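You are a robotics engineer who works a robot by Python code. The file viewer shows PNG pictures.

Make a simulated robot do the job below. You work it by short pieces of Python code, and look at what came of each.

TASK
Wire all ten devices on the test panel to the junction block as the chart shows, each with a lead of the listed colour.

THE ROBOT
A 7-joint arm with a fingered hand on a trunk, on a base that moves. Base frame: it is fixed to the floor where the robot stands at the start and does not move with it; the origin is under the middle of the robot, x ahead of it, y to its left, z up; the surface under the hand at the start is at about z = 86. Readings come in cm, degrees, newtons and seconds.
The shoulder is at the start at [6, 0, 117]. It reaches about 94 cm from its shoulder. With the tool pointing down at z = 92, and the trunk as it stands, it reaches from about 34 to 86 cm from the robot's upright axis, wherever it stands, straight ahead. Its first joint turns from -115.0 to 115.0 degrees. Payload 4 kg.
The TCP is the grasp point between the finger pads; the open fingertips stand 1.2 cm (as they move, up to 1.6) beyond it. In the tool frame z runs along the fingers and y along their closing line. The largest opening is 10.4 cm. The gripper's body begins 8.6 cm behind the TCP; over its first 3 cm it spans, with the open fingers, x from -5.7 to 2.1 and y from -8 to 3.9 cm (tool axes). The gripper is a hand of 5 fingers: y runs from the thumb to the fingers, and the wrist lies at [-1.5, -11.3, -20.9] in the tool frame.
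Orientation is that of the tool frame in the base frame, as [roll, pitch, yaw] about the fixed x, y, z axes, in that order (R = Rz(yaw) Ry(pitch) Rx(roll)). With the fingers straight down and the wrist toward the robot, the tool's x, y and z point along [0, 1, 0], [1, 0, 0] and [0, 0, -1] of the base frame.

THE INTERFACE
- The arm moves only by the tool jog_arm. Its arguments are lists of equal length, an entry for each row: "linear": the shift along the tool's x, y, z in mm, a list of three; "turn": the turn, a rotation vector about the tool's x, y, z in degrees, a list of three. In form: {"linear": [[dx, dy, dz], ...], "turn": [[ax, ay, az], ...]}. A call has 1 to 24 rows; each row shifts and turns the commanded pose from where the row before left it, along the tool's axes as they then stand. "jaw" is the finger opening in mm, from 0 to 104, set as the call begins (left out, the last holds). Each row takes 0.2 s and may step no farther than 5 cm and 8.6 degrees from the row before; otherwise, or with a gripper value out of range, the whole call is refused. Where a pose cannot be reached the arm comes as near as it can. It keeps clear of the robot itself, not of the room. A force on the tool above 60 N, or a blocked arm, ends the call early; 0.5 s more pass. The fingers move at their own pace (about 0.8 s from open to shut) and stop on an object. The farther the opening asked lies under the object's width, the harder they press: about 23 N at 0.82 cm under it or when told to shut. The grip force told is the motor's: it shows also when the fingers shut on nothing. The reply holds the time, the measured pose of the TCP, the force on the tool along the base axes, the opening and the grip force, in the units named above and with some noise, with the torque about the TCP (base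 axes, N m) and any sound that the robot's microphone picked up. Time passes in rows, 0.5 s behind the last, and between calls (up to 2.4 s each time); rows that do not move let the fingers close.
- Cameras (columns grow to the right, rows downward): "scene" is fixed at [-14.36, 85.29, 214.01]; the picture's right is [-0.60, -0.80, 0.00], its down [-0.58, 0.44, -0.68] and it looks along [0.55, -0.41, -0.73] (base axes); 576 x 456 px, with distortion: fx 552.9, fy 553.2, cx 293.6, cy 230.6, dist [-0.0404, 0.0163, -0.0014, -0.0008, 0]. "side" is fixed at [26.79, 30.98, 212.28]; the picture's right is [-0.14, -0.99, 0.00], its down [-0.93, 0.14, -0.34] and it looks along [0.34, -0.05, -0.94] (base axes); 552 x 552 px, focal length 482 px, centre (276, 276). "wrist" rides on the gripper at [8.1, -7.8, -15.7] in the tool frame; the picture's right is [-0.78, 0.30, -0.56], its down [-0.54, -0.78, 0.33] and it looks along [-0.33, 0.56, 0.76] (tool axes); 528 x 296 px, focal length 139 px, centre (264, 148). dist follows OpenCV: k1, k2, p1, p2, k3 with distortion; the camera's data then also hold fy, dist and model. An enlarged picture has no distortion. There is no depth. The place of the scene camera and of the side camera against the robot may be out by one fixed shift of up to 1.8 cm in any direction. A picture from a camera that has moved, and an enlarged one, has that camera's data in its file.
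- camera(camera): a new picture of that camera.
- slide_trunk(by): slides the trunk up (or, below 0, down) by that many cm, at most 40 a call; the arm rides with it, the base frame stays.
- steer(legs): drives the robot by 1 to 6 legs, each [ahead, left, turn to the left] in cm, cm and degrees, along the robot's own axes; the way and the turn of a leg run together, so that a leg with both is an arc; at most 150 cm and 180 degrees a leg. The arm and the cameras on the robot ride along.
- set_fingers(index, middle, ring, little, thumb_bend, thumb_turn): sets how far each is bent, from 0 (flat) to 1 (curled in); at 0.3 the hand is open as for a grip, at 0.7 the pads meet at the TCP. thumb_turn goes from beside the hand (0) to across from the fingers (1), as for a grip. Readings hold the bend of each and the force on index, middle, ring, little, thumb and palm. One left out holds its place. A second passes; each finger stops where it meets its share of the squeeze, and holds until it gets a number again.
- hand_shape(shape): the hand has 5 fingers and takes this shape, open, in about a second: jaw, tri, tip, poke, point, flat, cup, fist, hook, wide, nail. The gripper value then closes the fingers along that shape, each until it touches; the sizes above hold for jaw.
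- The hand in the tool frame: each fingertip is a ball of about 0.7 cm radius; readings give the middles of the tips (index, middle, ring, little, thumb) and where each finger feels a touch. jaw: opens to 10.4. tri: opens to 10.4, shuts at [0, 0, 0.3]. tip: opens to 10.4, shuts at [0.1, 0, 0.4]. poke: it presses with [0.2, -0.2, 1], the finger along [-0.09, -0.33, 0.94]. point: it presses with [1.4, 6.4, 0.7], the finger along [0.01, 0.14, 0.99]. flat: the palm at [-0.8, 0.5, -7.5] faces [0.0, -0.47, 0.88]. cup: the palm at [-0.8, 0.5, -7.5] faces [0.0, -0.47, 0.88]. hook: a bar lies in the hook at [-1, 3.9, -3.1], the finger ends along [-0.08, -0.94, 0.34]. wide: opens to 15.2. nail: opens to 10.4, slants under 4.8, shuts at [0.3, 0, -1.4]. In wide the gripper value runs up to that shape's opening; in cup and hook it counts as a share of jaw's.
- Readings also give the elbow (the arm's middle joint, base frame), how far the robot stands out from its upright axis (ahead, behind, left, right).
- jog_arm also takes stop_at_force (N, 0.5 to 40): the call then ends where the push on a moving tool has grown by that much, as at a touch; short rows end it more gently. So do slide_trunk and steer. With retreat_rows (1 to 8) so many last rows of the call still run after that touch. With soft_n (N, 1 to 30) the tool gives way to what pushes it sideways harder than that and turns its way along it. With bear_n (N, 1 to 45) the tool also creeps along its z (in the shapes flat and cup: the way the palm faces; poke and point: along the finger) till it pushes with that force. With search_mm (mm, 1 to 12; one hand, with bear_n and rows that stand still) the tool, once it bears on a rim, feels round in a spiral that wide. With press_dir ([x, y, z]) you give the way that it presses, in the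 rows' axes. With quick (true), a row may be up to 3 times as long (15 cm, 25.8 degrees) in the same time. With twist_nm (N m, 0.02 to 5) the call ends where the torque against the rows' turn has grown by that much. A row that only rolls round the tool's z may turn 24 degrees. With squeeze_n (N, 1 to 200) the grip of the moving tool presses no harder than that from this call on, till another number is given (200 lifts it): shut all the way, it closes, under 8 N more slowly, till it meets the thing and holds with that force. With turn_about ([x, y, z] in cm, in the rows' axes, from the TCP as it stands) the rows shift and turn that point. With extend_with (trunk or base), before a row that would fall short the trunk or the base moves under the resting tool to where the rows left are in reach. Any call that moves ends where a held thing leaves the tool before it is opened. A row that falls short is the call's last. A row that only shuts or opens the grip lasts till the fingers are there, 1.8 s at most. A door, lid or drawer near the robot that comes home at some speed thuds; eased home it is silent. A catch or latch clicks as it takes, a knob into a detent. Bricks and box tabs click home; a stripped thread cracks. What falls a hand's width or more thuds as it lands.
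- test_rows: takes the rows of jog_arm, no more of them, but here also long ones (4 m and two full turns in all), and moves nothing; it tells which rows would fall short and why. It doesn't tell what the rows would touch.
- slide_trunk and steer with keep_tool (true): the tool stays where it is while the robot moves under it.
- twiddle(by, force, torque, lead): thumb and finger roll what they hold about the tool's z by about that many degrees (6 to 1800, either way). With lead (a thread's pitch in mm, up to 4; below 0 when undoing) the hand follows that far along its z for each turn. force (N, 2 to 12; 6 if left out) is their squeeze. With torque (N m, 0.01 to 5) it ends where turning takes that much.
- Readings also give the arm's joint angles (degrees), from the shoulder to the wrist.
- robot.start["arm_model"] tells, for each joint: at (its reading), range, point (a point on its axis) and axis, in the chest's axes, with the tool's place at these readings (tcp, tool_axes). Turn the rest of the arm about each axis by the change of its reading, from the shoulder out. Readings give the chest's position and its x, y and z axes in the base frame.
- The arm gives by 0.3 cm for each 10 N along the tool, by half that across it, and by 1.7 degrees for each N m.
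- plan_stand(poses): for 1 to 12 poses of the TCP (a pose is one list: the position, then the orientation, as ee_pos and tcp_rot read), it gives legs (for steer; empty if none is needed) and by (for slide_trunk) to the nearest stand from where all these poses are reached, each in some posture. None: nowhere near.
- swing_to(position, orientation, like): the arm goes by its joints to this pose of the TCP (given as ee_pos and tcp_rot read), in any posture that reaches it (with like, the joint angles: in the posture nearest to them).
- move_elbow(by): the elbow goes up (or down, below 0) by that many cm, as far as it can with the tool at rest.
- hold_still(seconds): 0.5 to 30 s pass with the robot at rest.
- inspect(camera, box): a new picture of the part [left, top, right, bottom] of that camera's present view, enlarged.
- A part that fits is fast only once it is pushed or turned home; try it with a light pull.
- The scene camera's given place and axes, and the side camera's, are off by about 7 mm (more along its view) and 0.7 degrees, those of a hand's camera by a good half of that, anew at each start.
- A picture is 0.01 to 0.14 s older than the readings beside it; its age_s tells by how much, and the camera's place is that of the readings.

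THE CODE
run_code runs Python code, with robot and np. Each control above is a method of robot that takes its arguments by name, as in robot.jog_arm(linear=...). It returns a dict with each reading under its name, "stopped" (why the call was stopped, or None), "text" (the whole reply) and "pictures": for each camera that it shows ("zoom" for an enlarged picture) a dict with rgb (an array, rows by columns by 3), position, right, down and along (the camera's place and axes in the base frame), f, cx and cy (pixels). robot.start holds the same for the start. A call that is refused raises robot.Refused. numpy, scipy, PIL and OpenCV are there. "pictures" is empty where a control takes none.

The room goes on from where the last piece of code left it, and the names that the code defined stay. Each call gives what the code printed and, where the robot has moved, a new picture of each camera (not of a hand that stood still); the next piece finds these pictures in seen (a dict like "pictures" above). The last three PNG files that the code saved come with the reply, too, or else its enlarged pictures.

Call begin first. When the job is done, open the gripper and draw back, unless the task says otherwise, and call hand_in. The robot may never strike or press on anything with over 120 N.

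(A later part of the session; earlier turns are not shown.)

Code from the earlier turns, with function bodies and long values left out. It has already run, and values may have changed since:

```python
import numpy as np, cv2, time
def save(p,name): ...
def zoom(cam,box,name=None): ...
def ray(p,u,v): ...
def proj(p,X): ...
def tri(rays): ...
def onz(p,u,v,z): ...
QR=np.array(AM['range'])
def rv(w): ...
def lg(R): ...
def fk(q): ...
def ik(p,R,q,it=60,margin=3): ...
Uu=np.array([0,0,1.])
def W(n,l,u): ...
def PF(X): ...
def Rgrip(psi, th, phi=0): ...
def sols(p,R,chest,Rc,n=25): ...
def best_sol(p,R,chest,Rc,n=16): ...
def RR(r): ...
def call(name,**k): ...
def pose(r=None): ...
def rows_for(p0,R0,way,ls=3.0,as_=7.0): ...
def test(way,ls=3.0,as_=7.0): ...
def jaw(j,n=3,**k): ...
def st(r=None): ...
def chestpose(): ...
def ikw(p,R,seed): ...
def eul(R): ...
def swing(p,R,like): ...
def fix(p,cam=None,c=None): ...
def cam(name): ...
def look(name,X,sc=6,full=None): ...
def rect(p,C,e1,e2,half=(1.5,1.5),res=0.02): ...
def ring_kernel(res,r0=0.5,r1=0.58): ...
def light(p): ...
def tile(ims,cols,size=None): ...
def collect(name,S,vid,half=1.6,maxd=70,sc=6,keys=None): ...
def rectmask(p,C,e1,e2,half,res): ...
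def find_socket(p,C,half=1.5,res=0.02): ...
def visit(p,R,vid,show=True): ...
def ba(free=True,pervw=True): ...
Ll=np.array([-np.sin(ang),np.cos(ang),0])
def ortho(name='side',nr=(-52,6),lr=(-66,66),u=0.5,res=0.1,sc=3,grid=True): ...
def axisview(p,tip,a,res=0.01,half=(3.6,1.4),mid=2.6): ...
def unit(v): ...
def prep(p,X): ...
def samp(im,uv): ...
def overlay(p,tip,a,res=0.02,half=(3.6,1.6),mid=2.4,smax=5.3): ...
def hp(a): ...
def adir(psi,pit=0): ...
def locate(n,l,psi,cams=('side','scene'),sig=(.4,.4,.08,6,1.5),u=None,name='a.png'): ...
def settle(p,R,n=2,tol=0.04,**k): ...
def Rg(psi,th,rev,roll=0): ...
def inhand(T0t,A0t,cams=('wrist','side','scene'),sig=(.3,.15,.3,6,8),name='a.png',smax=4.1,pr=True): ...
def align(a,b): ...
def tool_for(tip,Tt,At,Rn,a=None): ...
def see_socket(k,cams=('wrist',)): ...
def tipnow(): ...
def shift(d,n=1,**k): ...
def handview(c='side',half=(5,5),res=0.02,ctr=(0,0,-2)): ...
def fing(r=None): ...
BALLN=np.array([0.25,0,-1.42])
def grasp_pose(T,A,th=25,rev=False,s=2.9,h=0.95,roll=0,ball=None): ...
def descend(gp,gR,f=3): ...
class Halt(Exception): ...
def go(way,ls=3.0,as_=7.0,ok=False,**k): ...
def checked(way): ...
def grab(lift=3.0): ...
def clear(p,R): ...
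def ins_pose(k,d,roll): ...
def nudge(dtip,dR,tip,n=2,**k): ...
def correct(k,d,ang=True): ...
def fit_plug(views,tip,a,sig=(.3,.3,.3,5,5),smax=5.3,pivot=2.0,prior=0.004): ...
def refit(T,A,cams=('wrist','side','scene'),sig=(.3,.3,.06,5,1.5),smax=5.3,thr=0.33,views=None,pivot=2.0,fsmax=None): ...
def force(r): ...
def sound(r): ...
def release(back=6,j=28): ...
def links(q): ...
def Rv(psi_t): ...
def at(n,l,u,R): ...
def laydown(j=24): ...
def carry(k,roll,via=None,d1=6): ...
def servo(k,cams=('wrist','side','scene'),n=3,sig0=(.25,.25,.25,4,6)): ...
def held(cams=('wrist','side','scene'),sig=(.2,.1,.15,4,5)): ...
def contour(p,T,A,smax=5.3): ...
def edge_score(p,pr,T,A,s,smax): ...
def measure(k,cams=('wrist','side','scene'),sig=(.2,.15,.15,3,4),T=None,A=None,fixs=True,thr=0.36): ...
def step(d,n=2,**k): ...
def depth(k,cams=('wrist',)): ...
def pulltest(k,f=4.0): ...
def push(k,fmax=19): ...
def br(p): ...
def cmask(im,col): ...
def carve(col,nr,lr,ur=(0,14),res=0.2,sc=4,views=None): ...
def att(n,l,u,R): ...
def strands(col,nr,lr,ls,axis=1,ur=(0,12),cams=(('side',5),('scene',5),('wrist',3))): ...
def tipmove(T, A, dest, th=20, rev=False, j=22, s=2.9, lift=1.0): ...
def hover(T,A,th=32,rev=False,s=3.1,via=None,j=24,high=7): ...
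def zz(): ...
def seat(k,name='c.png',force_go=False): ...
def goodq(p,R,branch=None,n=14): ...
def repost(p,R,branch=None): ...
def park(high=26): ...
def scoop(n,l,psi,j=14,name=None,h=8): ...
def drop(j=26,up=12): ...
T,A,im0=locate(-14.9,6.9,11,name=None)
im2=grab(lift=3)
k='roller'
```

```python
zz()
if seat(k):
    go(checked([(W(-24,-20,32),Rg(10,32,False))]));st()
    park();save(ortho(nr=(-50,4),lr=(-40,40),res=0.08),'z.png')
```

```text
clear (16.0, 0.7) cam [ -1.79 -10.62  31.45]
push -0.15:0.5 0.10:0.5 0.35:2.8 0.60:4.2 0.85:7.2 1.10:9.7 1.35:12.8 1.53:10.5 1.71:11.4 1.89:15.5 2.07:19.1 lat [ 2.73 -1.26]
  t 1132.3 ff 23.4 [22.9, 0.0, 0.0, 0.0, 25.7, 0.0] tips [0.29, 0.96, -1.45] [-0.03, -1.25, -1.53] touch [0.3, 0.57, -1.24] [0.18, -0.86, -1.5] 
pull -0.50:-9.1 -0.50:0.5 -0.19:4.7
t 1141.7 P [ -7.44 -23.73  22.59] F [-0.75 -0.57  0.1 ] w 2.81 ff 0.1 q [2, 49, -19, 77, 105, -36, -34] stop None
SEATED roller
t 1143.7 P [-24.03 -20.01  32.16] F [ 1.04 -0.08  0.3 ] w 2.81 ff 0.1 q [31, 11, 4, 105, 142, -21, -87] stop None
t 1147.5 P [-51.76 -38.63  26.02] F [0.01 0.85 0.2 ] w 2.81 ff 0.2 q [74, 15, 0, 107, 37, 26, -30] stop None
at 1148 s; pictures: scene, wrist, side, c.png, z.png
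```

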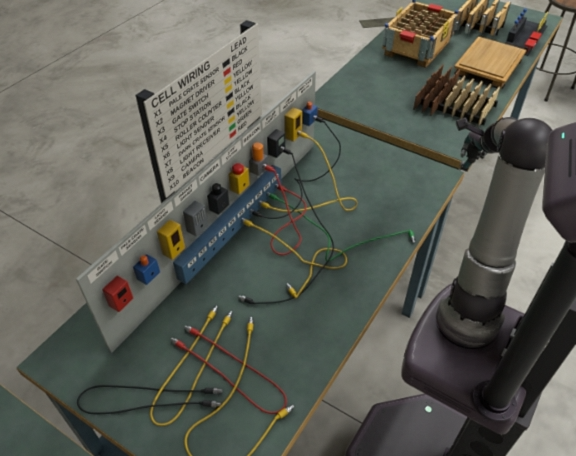

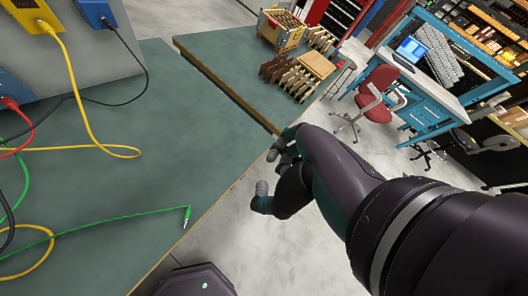

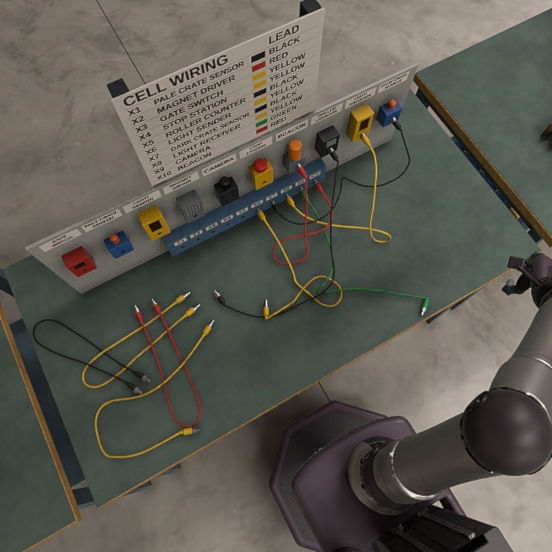

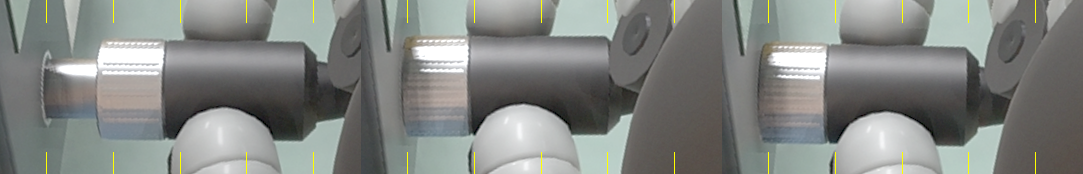

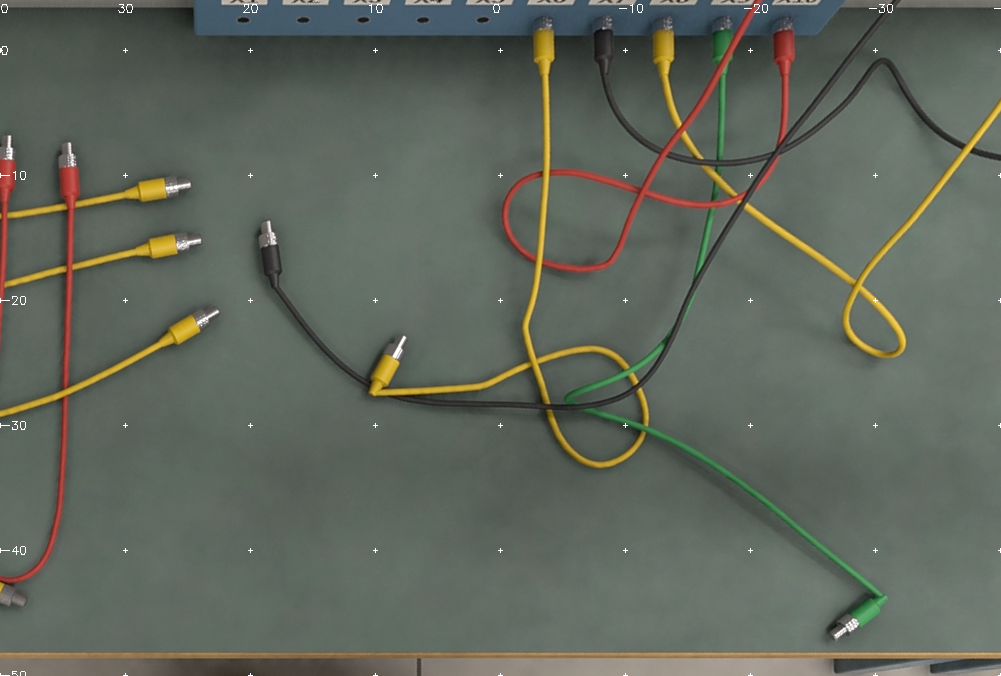

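```python
zz()
T,A,im0=locate(-13.6,18.7,10,name=None)
repost(W(-26,12,22),Rg(10,30,False),-1)
im1=hover(T,A,j=22)
im2=grab(lift=3);st()
go(checked([at(-24,16,18,Rg(10,32,False))]),ls=2)
a=br(look('scene',W(-25,8,3),4))
k='X5'
carry(k,-40,via=[at(-16,7,13,Rg(5,32,False,-10))],d1=5)
save(np.vstack([im2,servo(k,n=2,sig0=(.3,.25,.3,4,8))]),'z.png')
```

```text
plug [-13.89  18.79   0.69] (8.8, 0.0) [0.45, 0.49]
t 1152.3 P [-25.93  12.03  21.92] F [ 0.29  0.21 -0.6 ] w 2.81 ff 0.1 q [-22, 17, 2, 118, 114, -49, -19] stop None
t 1155.3 P [-16.66  18.35   1.8 ] F [-0.15 -0.35  0.15] w 2.17 ff 0.0 q [-29, 57, -3, 95, 102, -44, 6] stop None
plug [-13.87  18.79   0.61] (7.0, 0.1) {'wrist': 0.45, 'side': 0.39, 'scene': 0.3} moved [ 0.02 -0.   -0.08]
down 0.12 [0.0, 0.3, 0.0, 0.0, 0.1, 0.0] None
  t 1160.9 ff 13.1 [12.3, 0.0, 0.1, 0.0, 12.8, 0.1] tips [0.36, 0.95, -1.26] [0.34, -1.37, -1.51] touch [0.34, 0.62, -1.07] [0.41, -0.92, -1.2] 
  t 1162.7 ff 13.5 [12.4, 0.0, 0.0, 0.0, 12.4, 0.1] tips [0.36, 0.95, -1.26] [0.34, -1.37, -1.51] touch [0.35, 0.58, -1.08] [0.46, -0.8, -1.11] 
held [-13.98  18.98   3.76] (10.7, 2.0) {'wrist': 0.39, 'side': 0.45, 'scene': 0.42} tool [ 2.64 -0.2   0.32] [ 0.87 -0.05  0.5 ] pinch [-0.04 -0.04 -1.22]
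t 1162.7 P [-16.34  18.46   2.64] F [0.22 0.02 0.  ] w 0.74 ff 13.5 q [-28, 56, -2, 94, 103, -45, 5] stop None
clear at seat (2.7, 0.6)
t 1169.7 P [-3.91  1.46  4.8 ] F [ 0.23 -0.24 -0.3 ] w 0.73 ff 12.8 q [-22, 81, -14, 56, 103, -72, -20] stop None
  t 1169.7 ff 12.8 [12.1, 0.0, 0.0, 0.1, 12.4, 0.0] tips [0.36, 0.95, -1.26] [0.34, -1.37, -1.51] touch [0.35, 0.54, -1.14] [0.4, -0.81, -1.05] 
elbow [-39.39  19.57  35.55]
meas X5 [-1.34  0.04  0.11] (0.7, 2.7) {'wrist': 0.5, 'side': 0.66, 'scene': 0.53} {'wrist': 0.05, 'side': 0.0, 'scene': 0.01} tool [ 2.85 -0.24  0.2 ] [ 0.89 -0.03  0.46]
meas X5 [-0.65 -0.01 -0.05] (-0.4, 0.1) {'wrist': 0.45, 'side': 0.43, 'scene': 0.29} {'wrist': 0.09, 'side': 0.0, 'scene': 0.02} tool [ 2.92 -0.31  0.34] [ 0.89 -0.03  0.46]
at 1171 s; pictures: scene, wrist, side, z.png
```

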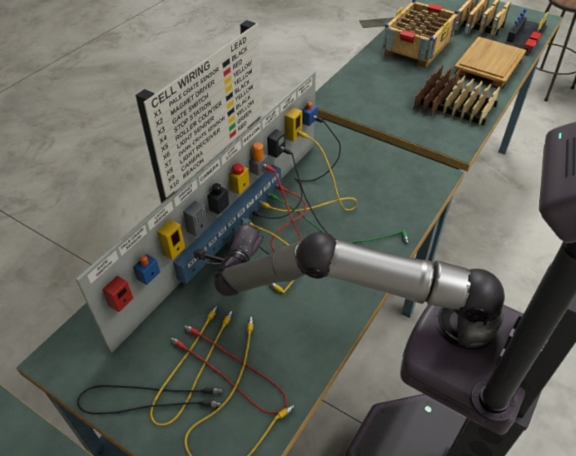

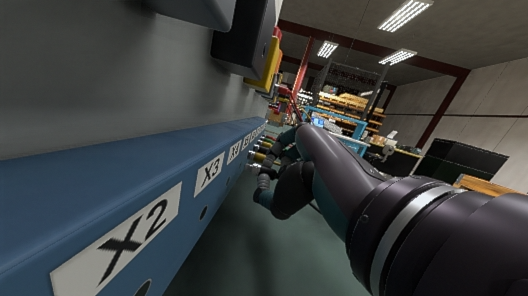

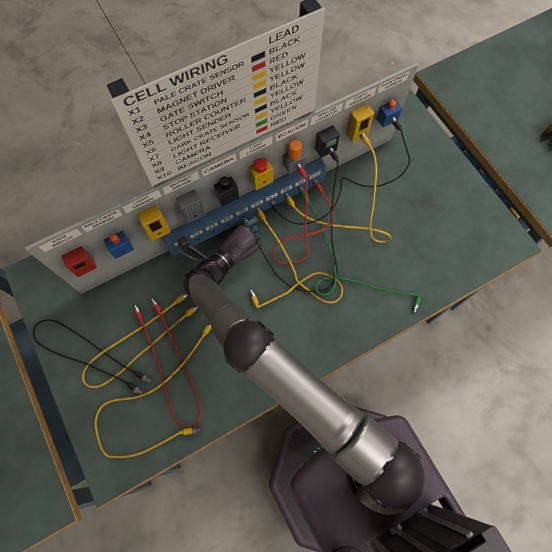

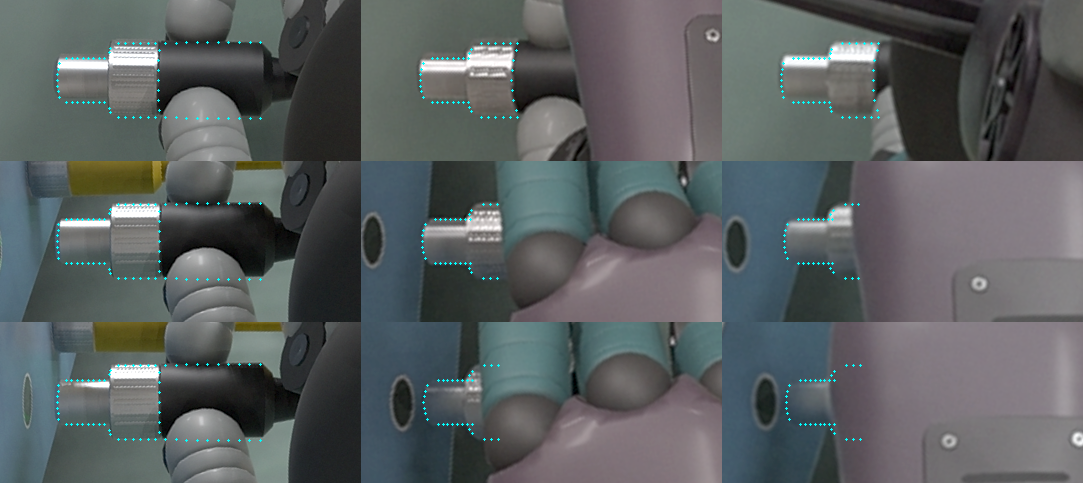

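```python
zz()
if seat(k):
    go(checked([(W(-16,6,20),Rg(0,32,False))]));st()
    park();save(ortho(nr=(-50,4),lr=(-36,66),res=0.09),'z.png')
```

```text
clear (2.7, 0.9) cam [-1.01 19.96 13.69]
push -0.15:-0.2 0.10:0.3 0.35:2.2 0.60:2.0 0.85:5.6 1.10:8.2 1.35:11.3 1.53:10.9 1.71:9.9 1.89:14.2 2.07:17.9 2.25:18.4 lat [0.12 0.46]
  t 1180.9 ff 23.1 [26.1, 0.0, 0.1, 0.0, 23.9, 0.0] tips [0.32, 1.06, -1.27] [-0.15, -1.34, -1.57] touch [0.42, 0.72, -0.9] [0.1, -0.81, -1.23] 
pull -0.50:-9.8 -0.50:2.4 -0.11:5.1
t 1190.2 P [-7.23  4.08  9.87] F [1.37 0.22 0.4 ] w 2.88 ff 0.0 q [-26, 71, -12, 67, 104, -75, -22] stop None
SEATED X5
t 1192.1 P [-16.03   6.1   20.11] F [ 0.18  0.47 -0.7 ] w 2.88 ff 0.0 q [-15, 32, -2, 100, 116, -48, -20] stop None
t 1196.7 P [-51.57 -38.62  25.86] F [0.01 0.85 1.5 ] w 2.88 ff 0.1 q [76, 15, 2, 107, 36, 25, -28] stop None
at 1197 s; pictures: scene, wrist, side, c.png, z.png
```

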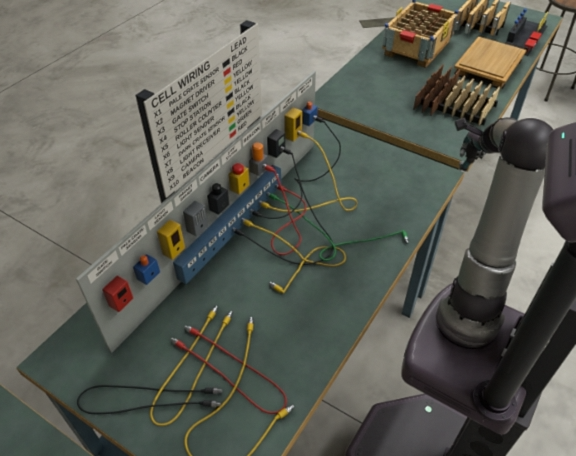

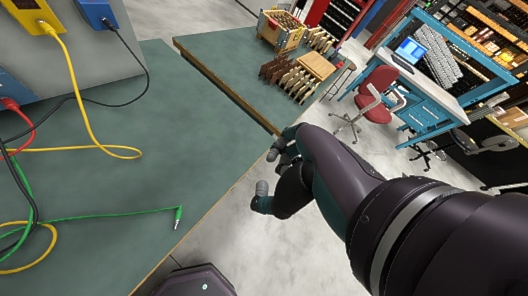

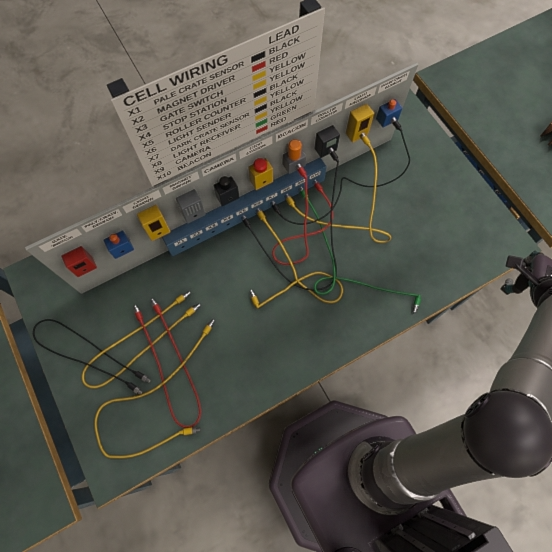

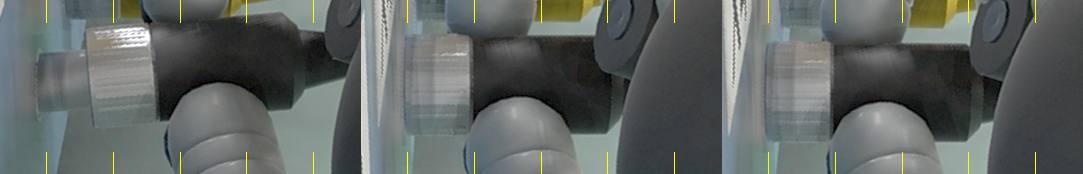

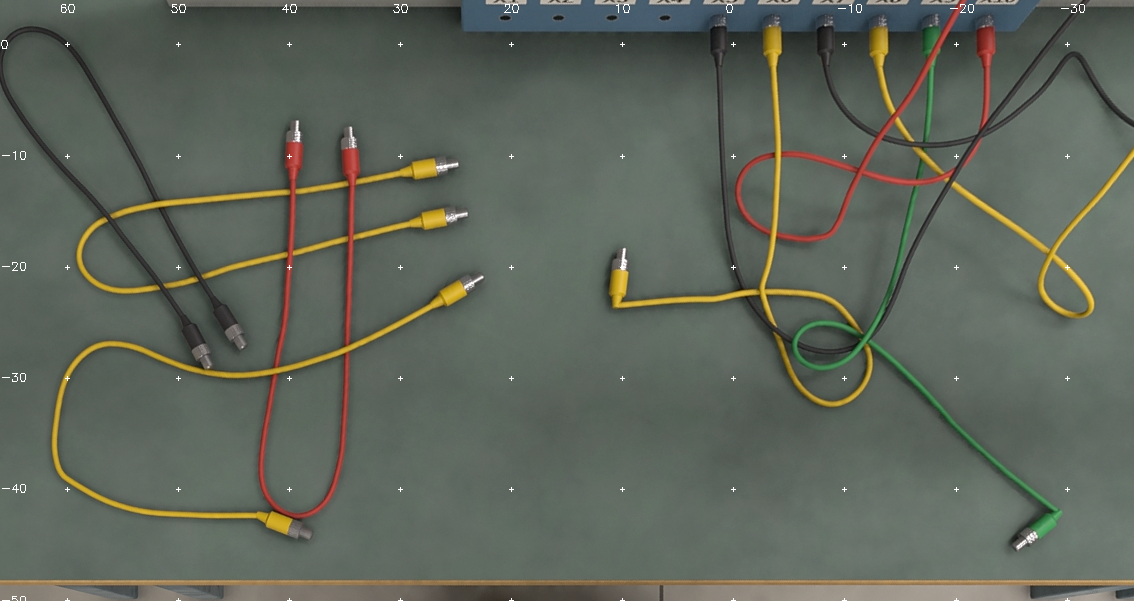

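```python
zz()
st()
import inspect as _i
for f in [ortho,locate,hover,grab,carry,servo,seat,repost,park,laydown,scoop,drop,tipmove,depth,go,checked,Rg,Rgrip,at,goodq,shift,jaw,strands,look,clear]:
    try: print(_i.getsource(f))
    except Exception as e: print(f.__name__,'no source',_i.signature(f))
```

```text
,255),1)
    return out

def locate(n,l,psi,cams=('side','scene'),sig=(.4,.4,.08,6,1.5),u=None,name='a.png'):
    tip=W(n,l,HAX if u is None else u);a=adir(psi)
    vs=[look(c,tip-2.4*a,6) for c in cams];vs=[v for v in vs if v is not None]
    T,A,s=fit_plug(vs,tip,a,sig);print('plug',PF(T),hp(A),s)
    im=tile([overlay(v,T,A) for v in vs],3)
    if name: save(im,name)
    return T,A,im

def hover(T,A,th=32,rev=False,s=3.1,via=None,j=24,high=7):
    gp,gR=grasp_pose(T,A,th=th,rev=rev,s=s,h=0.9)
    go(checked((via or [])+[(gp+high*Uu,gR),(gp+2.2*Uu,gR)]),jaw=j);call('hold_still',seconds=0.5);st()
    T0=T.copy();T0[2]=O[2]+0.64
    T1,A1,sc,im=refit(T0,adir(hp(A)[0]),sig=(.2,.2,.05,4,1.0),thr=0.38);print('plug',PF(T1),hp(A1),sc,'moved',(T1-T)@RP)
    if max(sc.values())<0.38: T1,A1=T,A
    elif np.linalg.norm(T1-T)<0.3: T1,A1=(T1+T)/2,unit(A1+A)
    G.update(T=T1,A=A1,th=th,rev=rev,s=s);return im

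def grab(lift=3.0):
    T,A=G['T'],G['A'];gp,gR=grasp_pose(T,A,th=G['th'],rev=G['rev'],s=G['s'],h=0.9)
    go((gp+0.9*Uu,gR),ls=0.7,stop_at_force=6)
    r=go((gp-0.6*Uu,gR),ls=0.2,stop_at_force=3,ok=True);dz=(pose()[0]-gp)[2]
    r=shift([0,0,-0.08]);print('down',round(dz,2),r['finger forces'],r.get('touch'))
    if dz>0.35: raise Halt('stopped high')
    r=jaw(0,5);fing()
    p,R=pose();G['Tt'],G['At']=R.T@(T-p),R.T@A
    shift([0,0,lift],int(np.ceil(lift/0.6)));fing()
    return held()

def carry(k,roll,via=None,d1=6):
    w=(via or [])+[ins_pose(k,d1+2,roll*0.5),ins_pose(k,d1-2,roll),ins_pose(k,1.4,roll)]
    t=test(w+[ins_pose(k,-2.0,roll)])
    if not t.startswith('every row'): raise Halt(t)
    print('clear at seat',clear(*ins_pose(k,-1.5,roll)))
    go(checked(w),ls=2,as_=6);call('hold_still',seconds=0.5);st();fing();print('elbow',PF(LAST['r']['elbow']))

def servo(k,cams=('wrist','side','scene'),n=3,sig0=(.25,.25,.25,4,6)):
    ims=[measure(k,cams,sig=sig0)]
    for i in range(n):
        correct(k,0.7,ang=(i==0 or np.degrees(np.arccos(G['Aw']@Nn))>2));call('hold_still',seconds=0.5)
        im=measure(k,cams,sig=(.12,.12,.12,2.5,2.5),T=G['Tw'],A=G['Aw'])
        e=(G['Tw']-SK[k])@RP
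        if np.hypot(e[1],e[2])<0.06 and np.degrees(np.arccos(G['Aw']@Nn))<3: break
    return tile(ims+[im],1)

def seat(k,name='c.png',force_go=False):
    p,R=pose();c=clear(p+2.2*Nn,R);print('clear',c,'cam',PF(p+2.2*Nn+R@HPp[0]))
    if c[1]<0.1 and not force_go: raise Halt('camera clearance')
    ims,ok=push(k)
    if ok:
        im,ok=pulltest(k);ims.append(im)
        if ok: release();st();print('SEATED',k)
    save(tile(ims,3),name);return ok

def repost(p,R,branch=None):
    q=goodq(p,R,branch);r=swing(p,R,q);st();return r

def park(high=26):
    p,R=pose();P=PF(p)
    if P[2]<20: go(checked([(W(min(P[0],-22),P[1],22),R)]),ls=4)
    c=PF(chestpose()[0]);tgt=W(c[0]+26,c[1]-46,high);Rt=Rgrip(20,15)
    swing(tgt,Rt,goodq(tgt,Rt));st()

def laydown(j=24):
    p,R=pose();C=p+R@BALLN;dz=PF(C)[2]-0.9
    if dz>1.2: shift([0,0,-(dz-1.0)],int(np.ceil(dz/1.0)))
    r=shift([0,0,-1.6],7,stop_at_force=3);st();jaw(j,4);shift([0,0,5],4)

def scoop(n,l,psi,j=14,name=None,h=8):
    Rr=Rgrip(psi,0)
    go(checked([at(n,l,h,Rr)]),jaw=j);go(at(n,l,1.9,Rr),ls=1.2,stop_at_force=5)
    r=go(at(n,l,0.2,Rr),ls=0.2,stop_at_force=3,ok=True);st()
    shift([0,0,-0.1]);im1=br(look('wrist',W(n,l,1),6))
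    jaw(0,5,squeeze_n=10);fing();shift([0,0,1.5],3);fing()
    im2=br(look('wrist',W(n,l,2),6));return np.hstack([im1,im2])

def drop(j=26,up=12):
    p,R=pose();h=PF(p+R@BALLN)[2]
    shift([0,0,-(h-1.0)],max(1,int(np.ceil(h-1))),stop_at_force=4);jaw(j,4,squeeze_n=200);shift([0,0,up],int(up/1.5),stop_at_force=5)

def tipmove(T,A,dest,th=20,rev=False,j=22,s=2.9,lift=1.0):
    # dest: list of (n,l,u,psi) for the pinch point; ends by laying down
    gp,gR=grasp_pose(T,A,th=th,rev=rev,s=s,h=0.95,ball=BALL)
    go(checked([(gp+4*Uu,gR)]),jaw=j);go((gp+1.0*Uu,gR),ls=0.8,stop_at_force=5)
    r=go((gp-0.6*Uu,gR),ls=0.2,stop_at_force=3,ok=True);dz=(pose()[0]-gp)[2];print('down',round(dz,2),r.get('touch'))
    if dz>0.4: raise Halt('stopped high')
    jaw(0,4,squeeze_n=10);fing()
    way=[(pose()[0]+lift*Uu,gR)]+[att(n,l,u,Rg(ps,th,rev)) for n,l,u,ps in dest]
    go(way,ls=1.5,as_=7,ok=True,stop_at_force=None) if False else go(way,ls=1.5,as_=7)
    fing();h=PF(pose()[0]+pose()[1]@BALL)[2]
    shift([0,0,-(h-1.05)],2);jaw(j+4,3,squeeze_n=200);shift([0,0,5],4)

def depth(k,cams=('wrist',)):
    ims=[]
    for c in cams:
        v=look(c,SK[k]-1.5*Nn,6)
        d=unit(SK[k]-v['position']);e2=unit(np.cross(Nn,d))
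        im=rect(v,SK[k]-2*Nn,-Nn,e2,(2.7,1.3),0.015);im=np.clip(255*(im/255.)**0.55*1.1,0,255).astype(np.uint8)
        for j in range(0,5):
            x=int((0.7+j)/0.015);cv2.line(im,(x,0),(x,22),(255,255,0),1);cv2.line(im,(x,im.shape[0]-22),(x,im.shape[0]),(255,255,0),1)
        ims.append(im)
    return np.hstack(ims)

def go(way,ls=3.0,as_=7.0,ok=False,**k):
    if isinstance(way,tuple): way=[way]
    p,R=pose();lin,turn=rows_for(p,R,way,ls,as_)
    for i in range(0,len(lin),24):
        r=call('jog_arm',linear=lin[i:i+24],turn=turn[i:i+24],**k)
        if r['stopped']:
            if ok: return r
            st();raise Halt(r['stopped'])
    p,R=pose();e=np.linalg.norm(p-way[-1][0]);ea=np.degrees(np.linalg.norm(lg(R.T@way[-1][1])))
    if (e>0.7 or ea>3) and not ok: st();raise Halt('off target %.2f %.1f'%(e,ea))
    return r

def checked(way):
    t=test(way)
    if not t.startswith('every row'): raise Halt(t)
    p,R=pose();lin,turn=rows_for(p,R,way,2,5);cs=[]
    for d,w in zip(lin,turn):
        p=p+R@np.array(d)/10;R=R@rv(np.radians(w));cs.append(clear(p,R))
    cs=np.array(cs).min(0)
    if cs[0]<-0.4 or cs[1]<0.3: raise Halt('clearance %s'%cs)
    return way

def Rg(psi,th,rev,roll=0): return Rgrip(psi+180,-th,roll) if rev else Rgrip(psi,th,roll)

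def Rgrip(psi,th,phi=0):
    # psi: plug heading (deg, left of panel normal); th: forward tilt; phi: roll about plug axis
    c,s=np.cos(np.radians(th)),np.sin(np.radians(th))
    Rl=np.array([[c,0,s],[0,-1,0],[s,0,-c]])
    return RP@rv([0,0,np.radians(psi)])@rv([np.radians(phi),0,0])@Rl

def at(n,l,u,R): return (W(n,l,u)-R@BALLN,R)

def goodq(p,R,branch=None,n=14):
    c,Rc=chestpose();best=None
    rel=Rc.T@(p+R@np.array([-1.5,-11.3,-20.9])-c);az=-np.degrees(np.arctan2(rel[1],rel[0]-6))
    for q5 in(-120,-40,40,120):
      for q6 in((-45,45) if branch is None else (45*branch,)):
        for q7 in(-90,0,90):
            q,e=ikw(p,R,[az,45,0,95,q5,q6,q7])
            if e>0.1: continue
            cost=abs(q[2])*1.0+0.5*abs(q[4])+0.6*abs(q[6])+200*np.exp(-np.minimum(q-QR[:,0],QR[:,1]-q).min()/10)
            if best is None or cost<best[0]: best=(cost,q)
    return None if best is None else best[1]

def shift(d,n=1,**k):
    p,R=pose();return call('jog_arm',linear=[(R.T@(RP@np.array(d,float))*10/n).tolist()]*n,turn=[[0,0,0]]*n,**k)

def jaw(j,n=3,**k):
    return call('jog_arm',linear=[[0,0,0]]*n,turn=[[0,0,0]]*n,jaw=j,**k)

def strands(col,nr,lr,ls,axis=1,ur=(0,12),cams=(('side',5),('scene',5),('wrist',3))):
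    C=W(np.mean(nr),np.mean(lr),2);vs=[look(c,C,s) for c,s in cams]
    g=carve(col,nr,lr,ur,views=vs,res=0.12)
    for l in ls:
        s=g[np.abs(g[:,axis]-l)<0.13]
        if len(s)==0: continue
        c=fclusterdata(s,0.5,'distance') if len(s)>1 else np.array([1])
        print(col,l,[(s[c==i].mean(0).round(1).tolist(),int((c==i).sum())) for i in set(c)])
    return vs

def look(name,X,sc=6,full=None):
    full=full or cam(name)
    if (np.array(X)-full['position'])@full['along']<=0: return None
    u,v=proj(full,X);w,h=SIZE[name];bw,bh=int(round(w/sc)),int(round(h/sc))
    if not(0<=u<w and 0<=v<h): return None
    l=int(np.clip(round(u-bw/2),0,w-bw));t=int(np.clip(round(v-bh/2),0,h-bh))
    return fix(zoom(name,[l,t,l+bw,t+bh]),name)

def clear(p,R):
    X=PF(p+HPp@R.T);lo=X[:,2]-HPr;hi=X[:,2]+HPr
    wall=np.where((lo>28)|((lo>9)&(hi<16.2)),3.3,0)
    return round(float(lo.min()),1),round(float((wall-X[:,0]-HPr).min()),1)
at 1197 s; pictures: none, as the robot has not moved
```

```python
zz()
st()
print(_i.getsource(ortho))
print(PF(chestpose()[0]))
img=ortho((-52,6),(-50,72),0.09)
print(img.shape)
save(img,'z.png')
```

```text
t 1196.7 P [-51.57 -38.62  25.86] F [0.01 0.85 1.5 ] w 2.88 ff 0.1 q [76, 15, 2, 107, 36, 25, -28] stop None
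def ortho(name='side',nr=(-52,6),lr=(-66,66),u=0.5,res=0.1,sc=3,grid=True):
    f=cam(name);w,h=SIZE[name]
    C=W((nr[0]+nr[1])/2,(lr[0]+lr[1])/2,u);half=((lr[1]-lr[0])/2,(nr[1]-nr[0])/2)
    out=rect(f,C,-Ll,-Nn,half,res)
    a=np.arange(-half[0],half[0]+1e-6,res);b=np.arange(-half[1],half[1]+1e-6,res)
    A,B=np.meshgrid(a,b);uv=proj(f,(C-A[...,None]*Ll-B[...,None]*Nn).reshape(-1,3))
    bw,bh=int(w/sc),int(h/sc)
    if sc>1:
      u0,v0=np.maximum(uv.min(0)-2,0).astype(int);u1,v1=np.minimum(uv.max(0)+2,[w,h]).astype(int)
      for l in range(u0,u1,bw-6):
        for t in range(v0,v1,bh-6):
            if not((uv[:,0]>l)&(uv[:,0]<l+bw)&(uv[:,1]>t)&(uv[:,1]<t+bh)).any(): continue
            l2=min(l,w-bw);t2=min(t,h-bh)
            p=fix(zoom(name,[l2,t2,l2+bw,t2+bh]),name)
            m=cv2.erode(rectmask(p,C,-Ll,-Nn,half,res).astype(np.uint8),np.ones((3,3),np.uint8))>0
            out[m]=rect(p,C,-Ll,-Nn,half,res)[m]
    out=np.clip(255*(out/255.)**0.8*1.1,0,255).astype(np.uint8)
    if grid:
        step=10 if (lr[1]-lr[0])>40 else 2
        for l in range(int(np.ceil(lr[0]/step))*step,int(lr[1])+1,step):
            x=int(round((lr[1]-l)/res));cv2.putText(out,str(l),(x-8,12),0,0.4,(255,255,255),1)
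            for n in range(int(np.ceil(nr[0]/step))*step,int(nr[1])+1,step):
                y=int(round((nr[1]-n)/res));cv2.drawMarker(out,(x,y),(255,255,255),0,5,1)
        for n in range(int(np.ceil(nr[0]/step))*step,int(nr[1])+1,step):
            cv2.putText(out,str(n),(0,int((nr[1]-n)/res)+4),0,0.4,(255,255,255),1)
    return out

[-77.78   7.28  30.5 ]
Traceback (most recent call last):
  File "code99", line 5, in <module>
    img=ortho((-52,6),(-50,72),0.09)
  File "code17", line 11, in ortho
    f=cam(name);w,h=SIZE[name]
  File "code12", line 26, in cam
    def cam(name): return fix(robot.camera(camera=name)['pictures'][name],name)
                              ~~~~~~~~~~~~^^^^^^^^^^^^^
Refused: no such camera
at 1197 s; pictures: none, as the robot has not moved
```

```python
zz()
img=ortho(nr=(-52,6),lr=(-50,72),res=0.09)
print(img.shape)
save(img,'z.png')
```

```text
(645, 1356, 3)
at 1197 s; pictures: z.png
```

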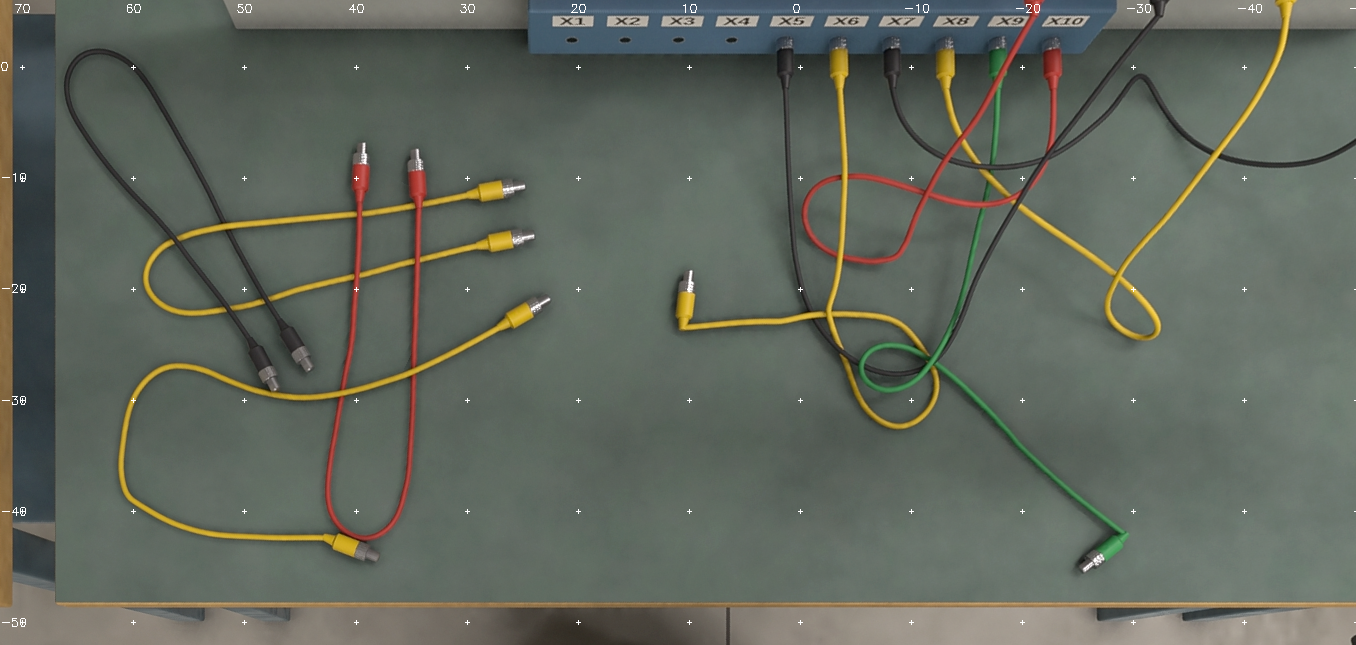

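```python
zz()
C=W(-26,-8,1)
ims=[br(look('side',C,6)),br(look('scene',C,6))]
h=max(i.shape[0] for i in ims)
ims=[cv2.resize(i,(int(i.shape[1]*760/i.shape[0]),760),interpolation=cv2.INTER_CUBIC) for i in ims]
save(np.hstack(ims),'z.png')
save(br(cam('scene')) if False else cv2.resize(cam('scene')['rgb'],None,fx=1.8,fy=1.8),'a.png')
```

```text
at 1197 s; pictures: z.png, a.png
```

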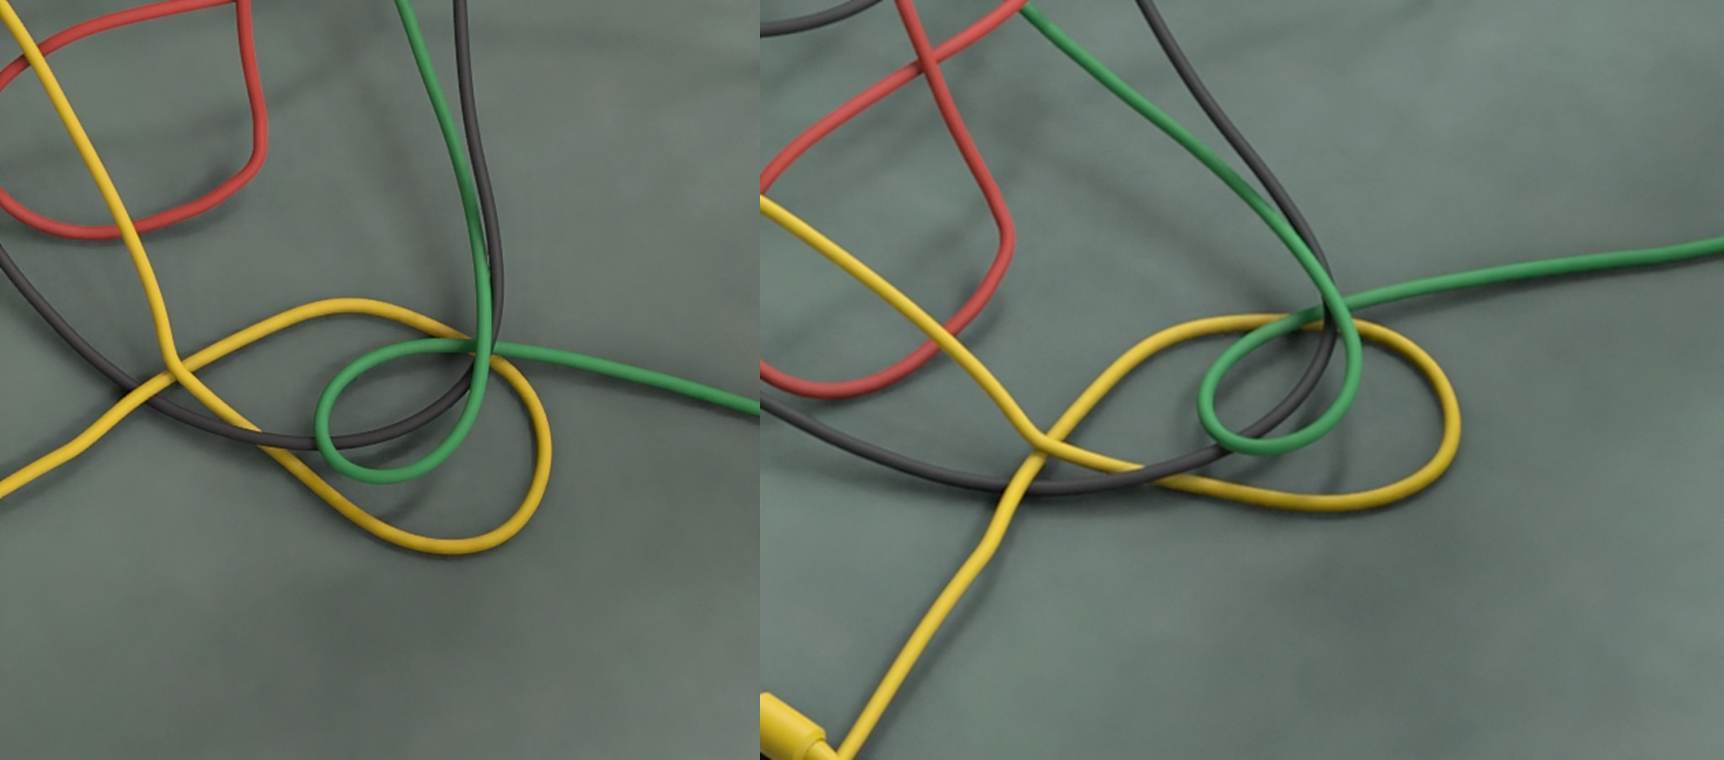

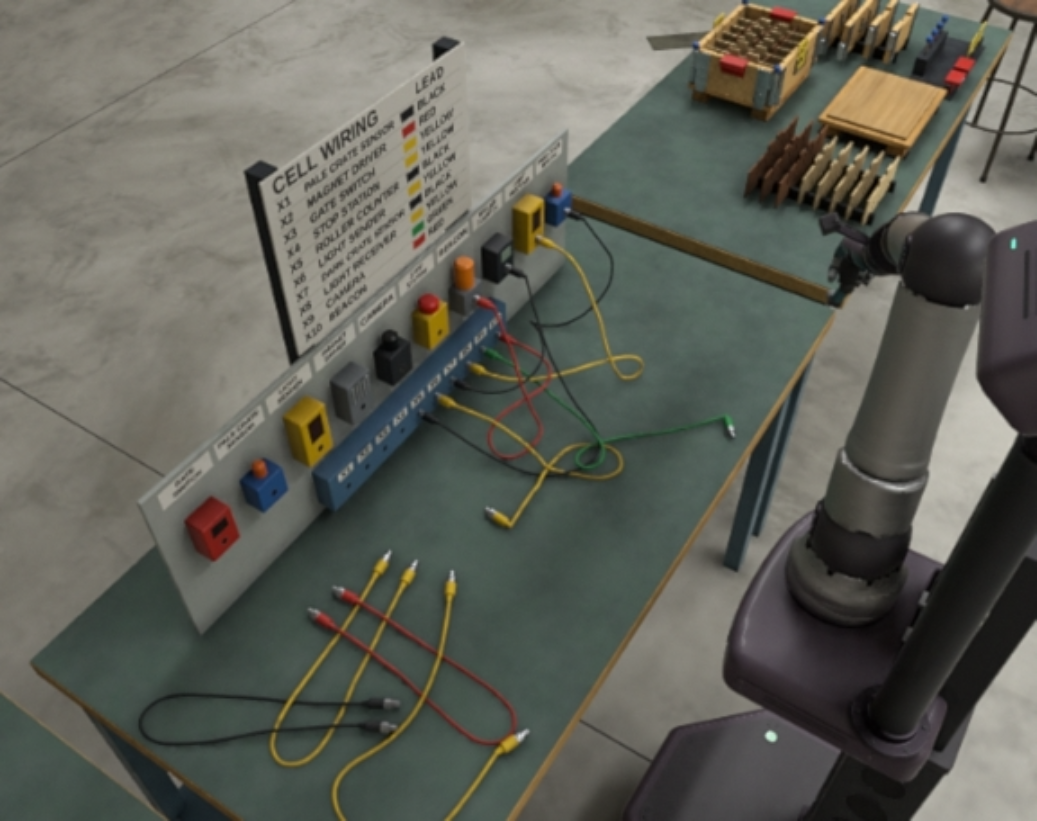

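```python
zz()
T,A,im=locate(-18.4,9.9,-4,name=None)
gp,gR=grasp_pose(T,A,th=32,rev=False,s=3.0,h=0.9)
repost(gp+18*Uu,gR,-1)
print(test([(gp+2*Uu,gR),at(-24,10,4,Rg(30,32,False)),at(-32,9,4,Rg(80,32,False)),at(-39,8,3,Rg(115,32,False)),at(-39,8,0.9,Rg(115,32,False))]))
im2=hover(T,A,s=3.0)
save(im2,'a.png')
```

```text
plug [-18.5   10.09   0.71] (-5.9, -0.0) [0.51, 0.54]
t 1201.4 P [-20.85  10.27  17.53] F [0.13 0.06 0.  ] w 2.88 ff 0.0 q [-21, 32, 2, 104, 117, -56, -9] stop None
every row is in reach
fingertips at the last pose, as now bent (base frame): [[50.4, 25.2, 86.8], [50.5, 21.4, 89.0], [51.5, 20.0, 88.9], [52.4, 19.0, 88.9], [47.3, 22.0, 86.9]]
t 1203.6 P [-20.94  10.53   1.77] F [-0.04 -0.27  0.22] w 2.43 ff 0.0 q [-25, 55, -3, 102, 106, -47, 14] stop None
plug [-18.54   9.99   0.62] (-6.7, -0.3) {'wrist': 0.45, 'side': 0.37, 'scene': 0.22} moved [-0.04 -0.09 -0.08]
at 1204 s; pictures: scene, wrist, side, a.png
```

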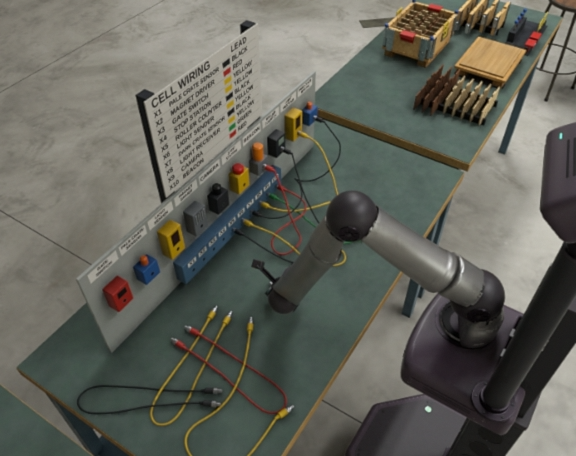

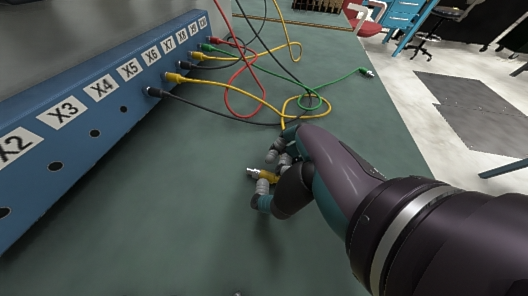

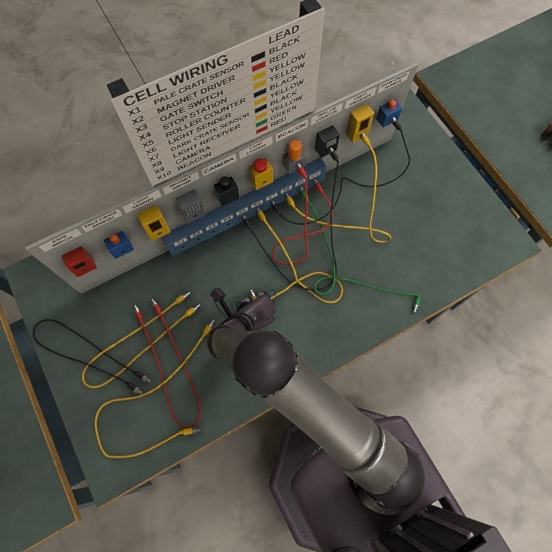

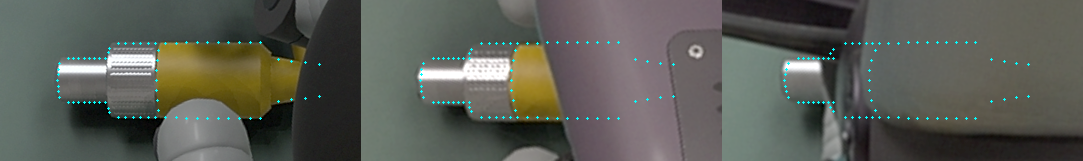

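```python
zz()
im=grab(2.4)
go(checked([at(-25,10.5,3.5,Rg(30,32,False)),at(-32,10,3.5,Rg(80,32,False)),at(-39,8,2.5,Rg(120,32,False))]),ls=1.5,as_=7)
st();fing()
laydown(24)
go(checked([(pose()[0]+12*Uu,pose()[1])]))
park()
save(ortho(nr=(-52,6),lr=(-50,72),res=0.09),'z.png')
```

```text
down -0.07 [0.0, 1.2, 0.1, 0.0, 0.9, 0.0] [None, [-0.61, 0.12, -2.45], None, None, [-0.26, -2.19, -0.74]]
  t 1209.5 ff 22.9 [25.4, 0.0, 0.0, 0.0, 23.7, 0.1] tips [0.43, 0.87, -1.4] [0.28, -1.33, -1.54] touch [0.29, 0.56, -1.33] [0.43, -0.93, -1.39] 
  t 1210.8 ff 10.5 [13.1, 0.0, 0.1, 0.1, 13.2, 0.2] tips [0.4, 1.03, -1.24] [0.19, -1.38, -1.49] touch [0.44, 0.63, -1.25] [0.29, -0.88, -1.33] 
held [-18.27  10.36   2.8 ] (-0.6, -0.9) {'wrist': 0.41, 'side': 0.34, 'scene': 0.26} tool [ 2.8  -0.46  0.44] [ 0.84 -0.1   0.54] pinch [ 0.3  -0.17 -1.18]
t 1216.4 P [-39.4    8.68   1.13] F [-0.8  -0.12 -0.8 ] w 0.47 ff 10.0 q [18, 51, -10, 120, -96, -55, 56] stop None
  t 1216.4 ff 10.0 [12.7, 0.1, 0.0, 0.1, 12.4, 0.0] tips [0.63, 0.87, -1.2] [0.19, -1.38, -1.49] touch [0.6, 0.57, -1.21] [0.35, -0.91, -1.31] 
t 1219.1 P [-39.2    8.67  -0.41] F [0.18 0.47 1.1 ] w 0.47 ff 13.7 q [18, 54, -9, 119, -94, -55, 54] stop stopped in row 7: the force on the tool changed by as much as was asked; the commanded pose now lies on the row's line, as far along as the tool got
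t 1228.7 P [-51.84 -38.67  26.11] F [ 0.6  -0.12  0.6 ] w 2.36 ff 0.0 q [77, 15, 2, 107, 36, 26, -28] stop None
at 1229 s; pictures: scene, wrist, side, z.png
```

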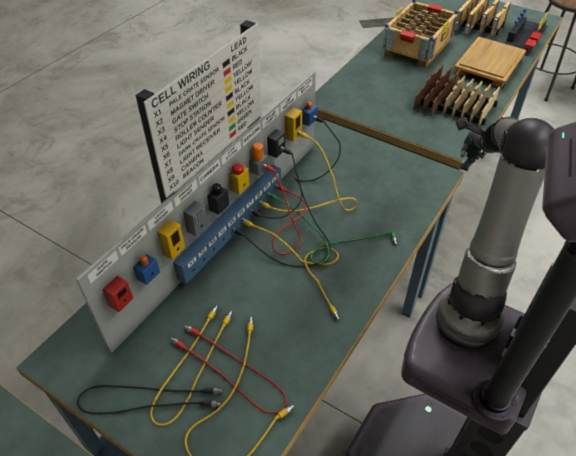

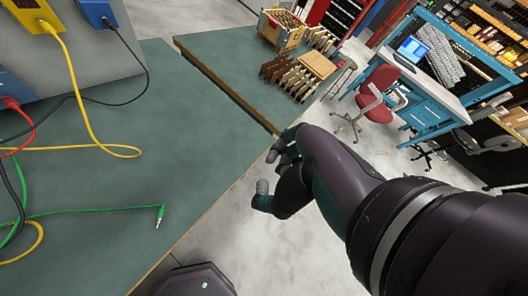

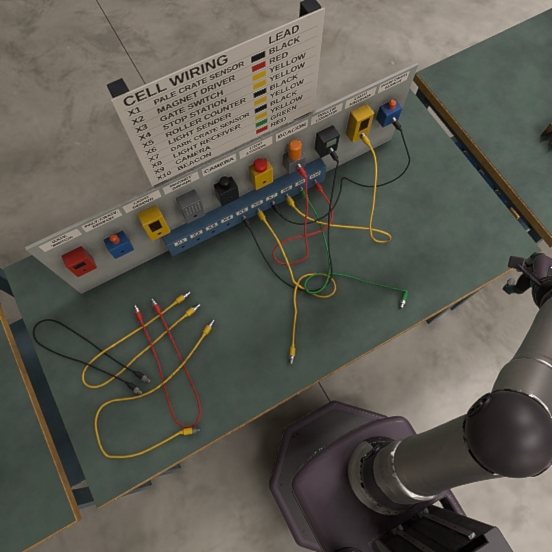

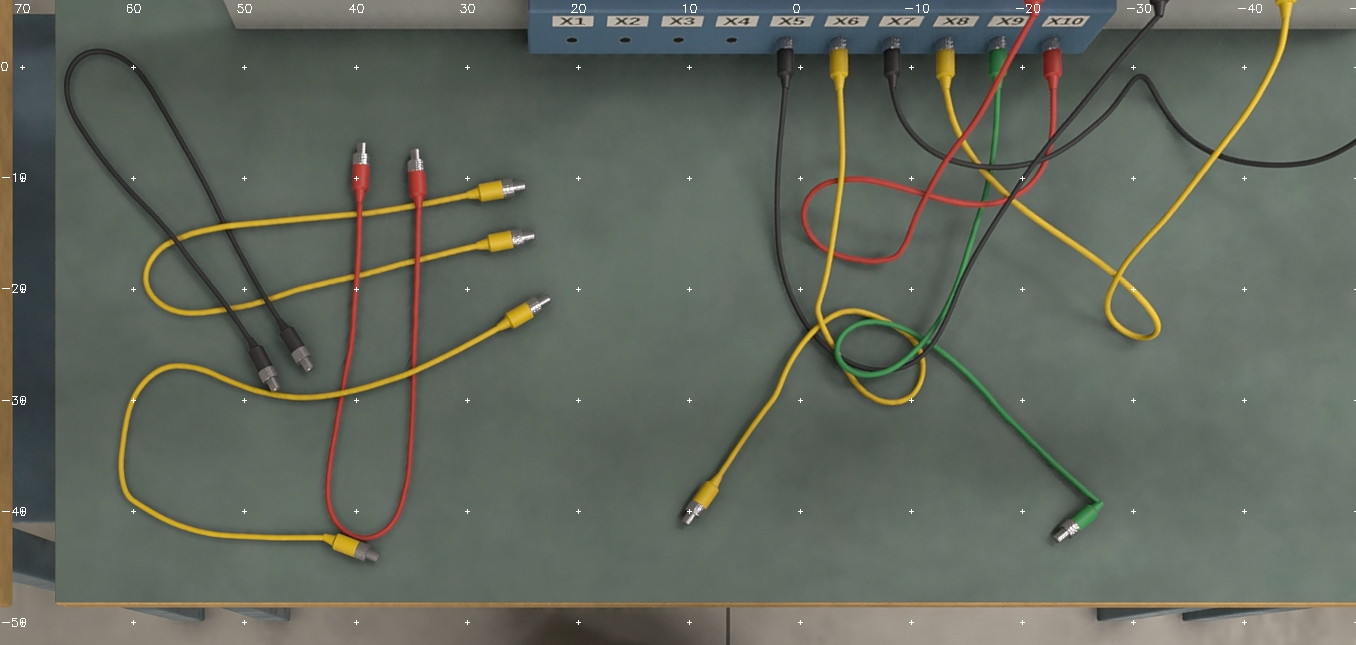

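```python
zz()
print(QR)
T,A,im=locate(-20.7,22.5,-60,name=None)
gp,gR=grasp_pose(T,A,th=32,rev=False,s=3.1,h=0.9)
for dy in (0,10,20,30):
    print(dy,[None if q is None else np.round(q).tolist() for q in [goodq(gp-dy*Ll,gR,-1),goodq(ins_pose('X4',-2,-40)[0]-dy*Ll,ins_pose('X4',-2,-40)[1],-1)]])
```

```text
[[-112.  112.]
 [ -18.  155.]
 [-147.  147.]
 [   2.  152.]
 [-164.  164.]
 [-115.  115.]
 [-172.  172.]]
plug [-20.87  22.66   0.68] (-59.9, 0.2) [0.45, 0.44]
0 [[-30.0, 81.0, 10.0, 44.0, 148.0, -99.0, 23.0], [-19.0, 90.0, -2.0, 37.0, 94.0, -83.0, -25.0]]
10 [[-18.0, 74.0, 13.0, 61.0, 140.0, -90.0, 23.0], [-10.0, 85.0, -2.0, 47.0, 87.0, -76.0, -19.0]]
20 [[-8.0, 70.0, 13.0, 71.0, 134.0, -82.0, 21.0], [-1.0, 84.0, -2.0, 50.0, 79.0, -69.0, -16.0]]
30 [[-3.0, 67.0, 4.0, 75.0, 134.0, -73.0, 14.0], [9.0, 86.0, -1.0, 47.0, 72.0, -62.0, -17.0]]
at 1229 s; pictures: none, as the robot has not moved
```

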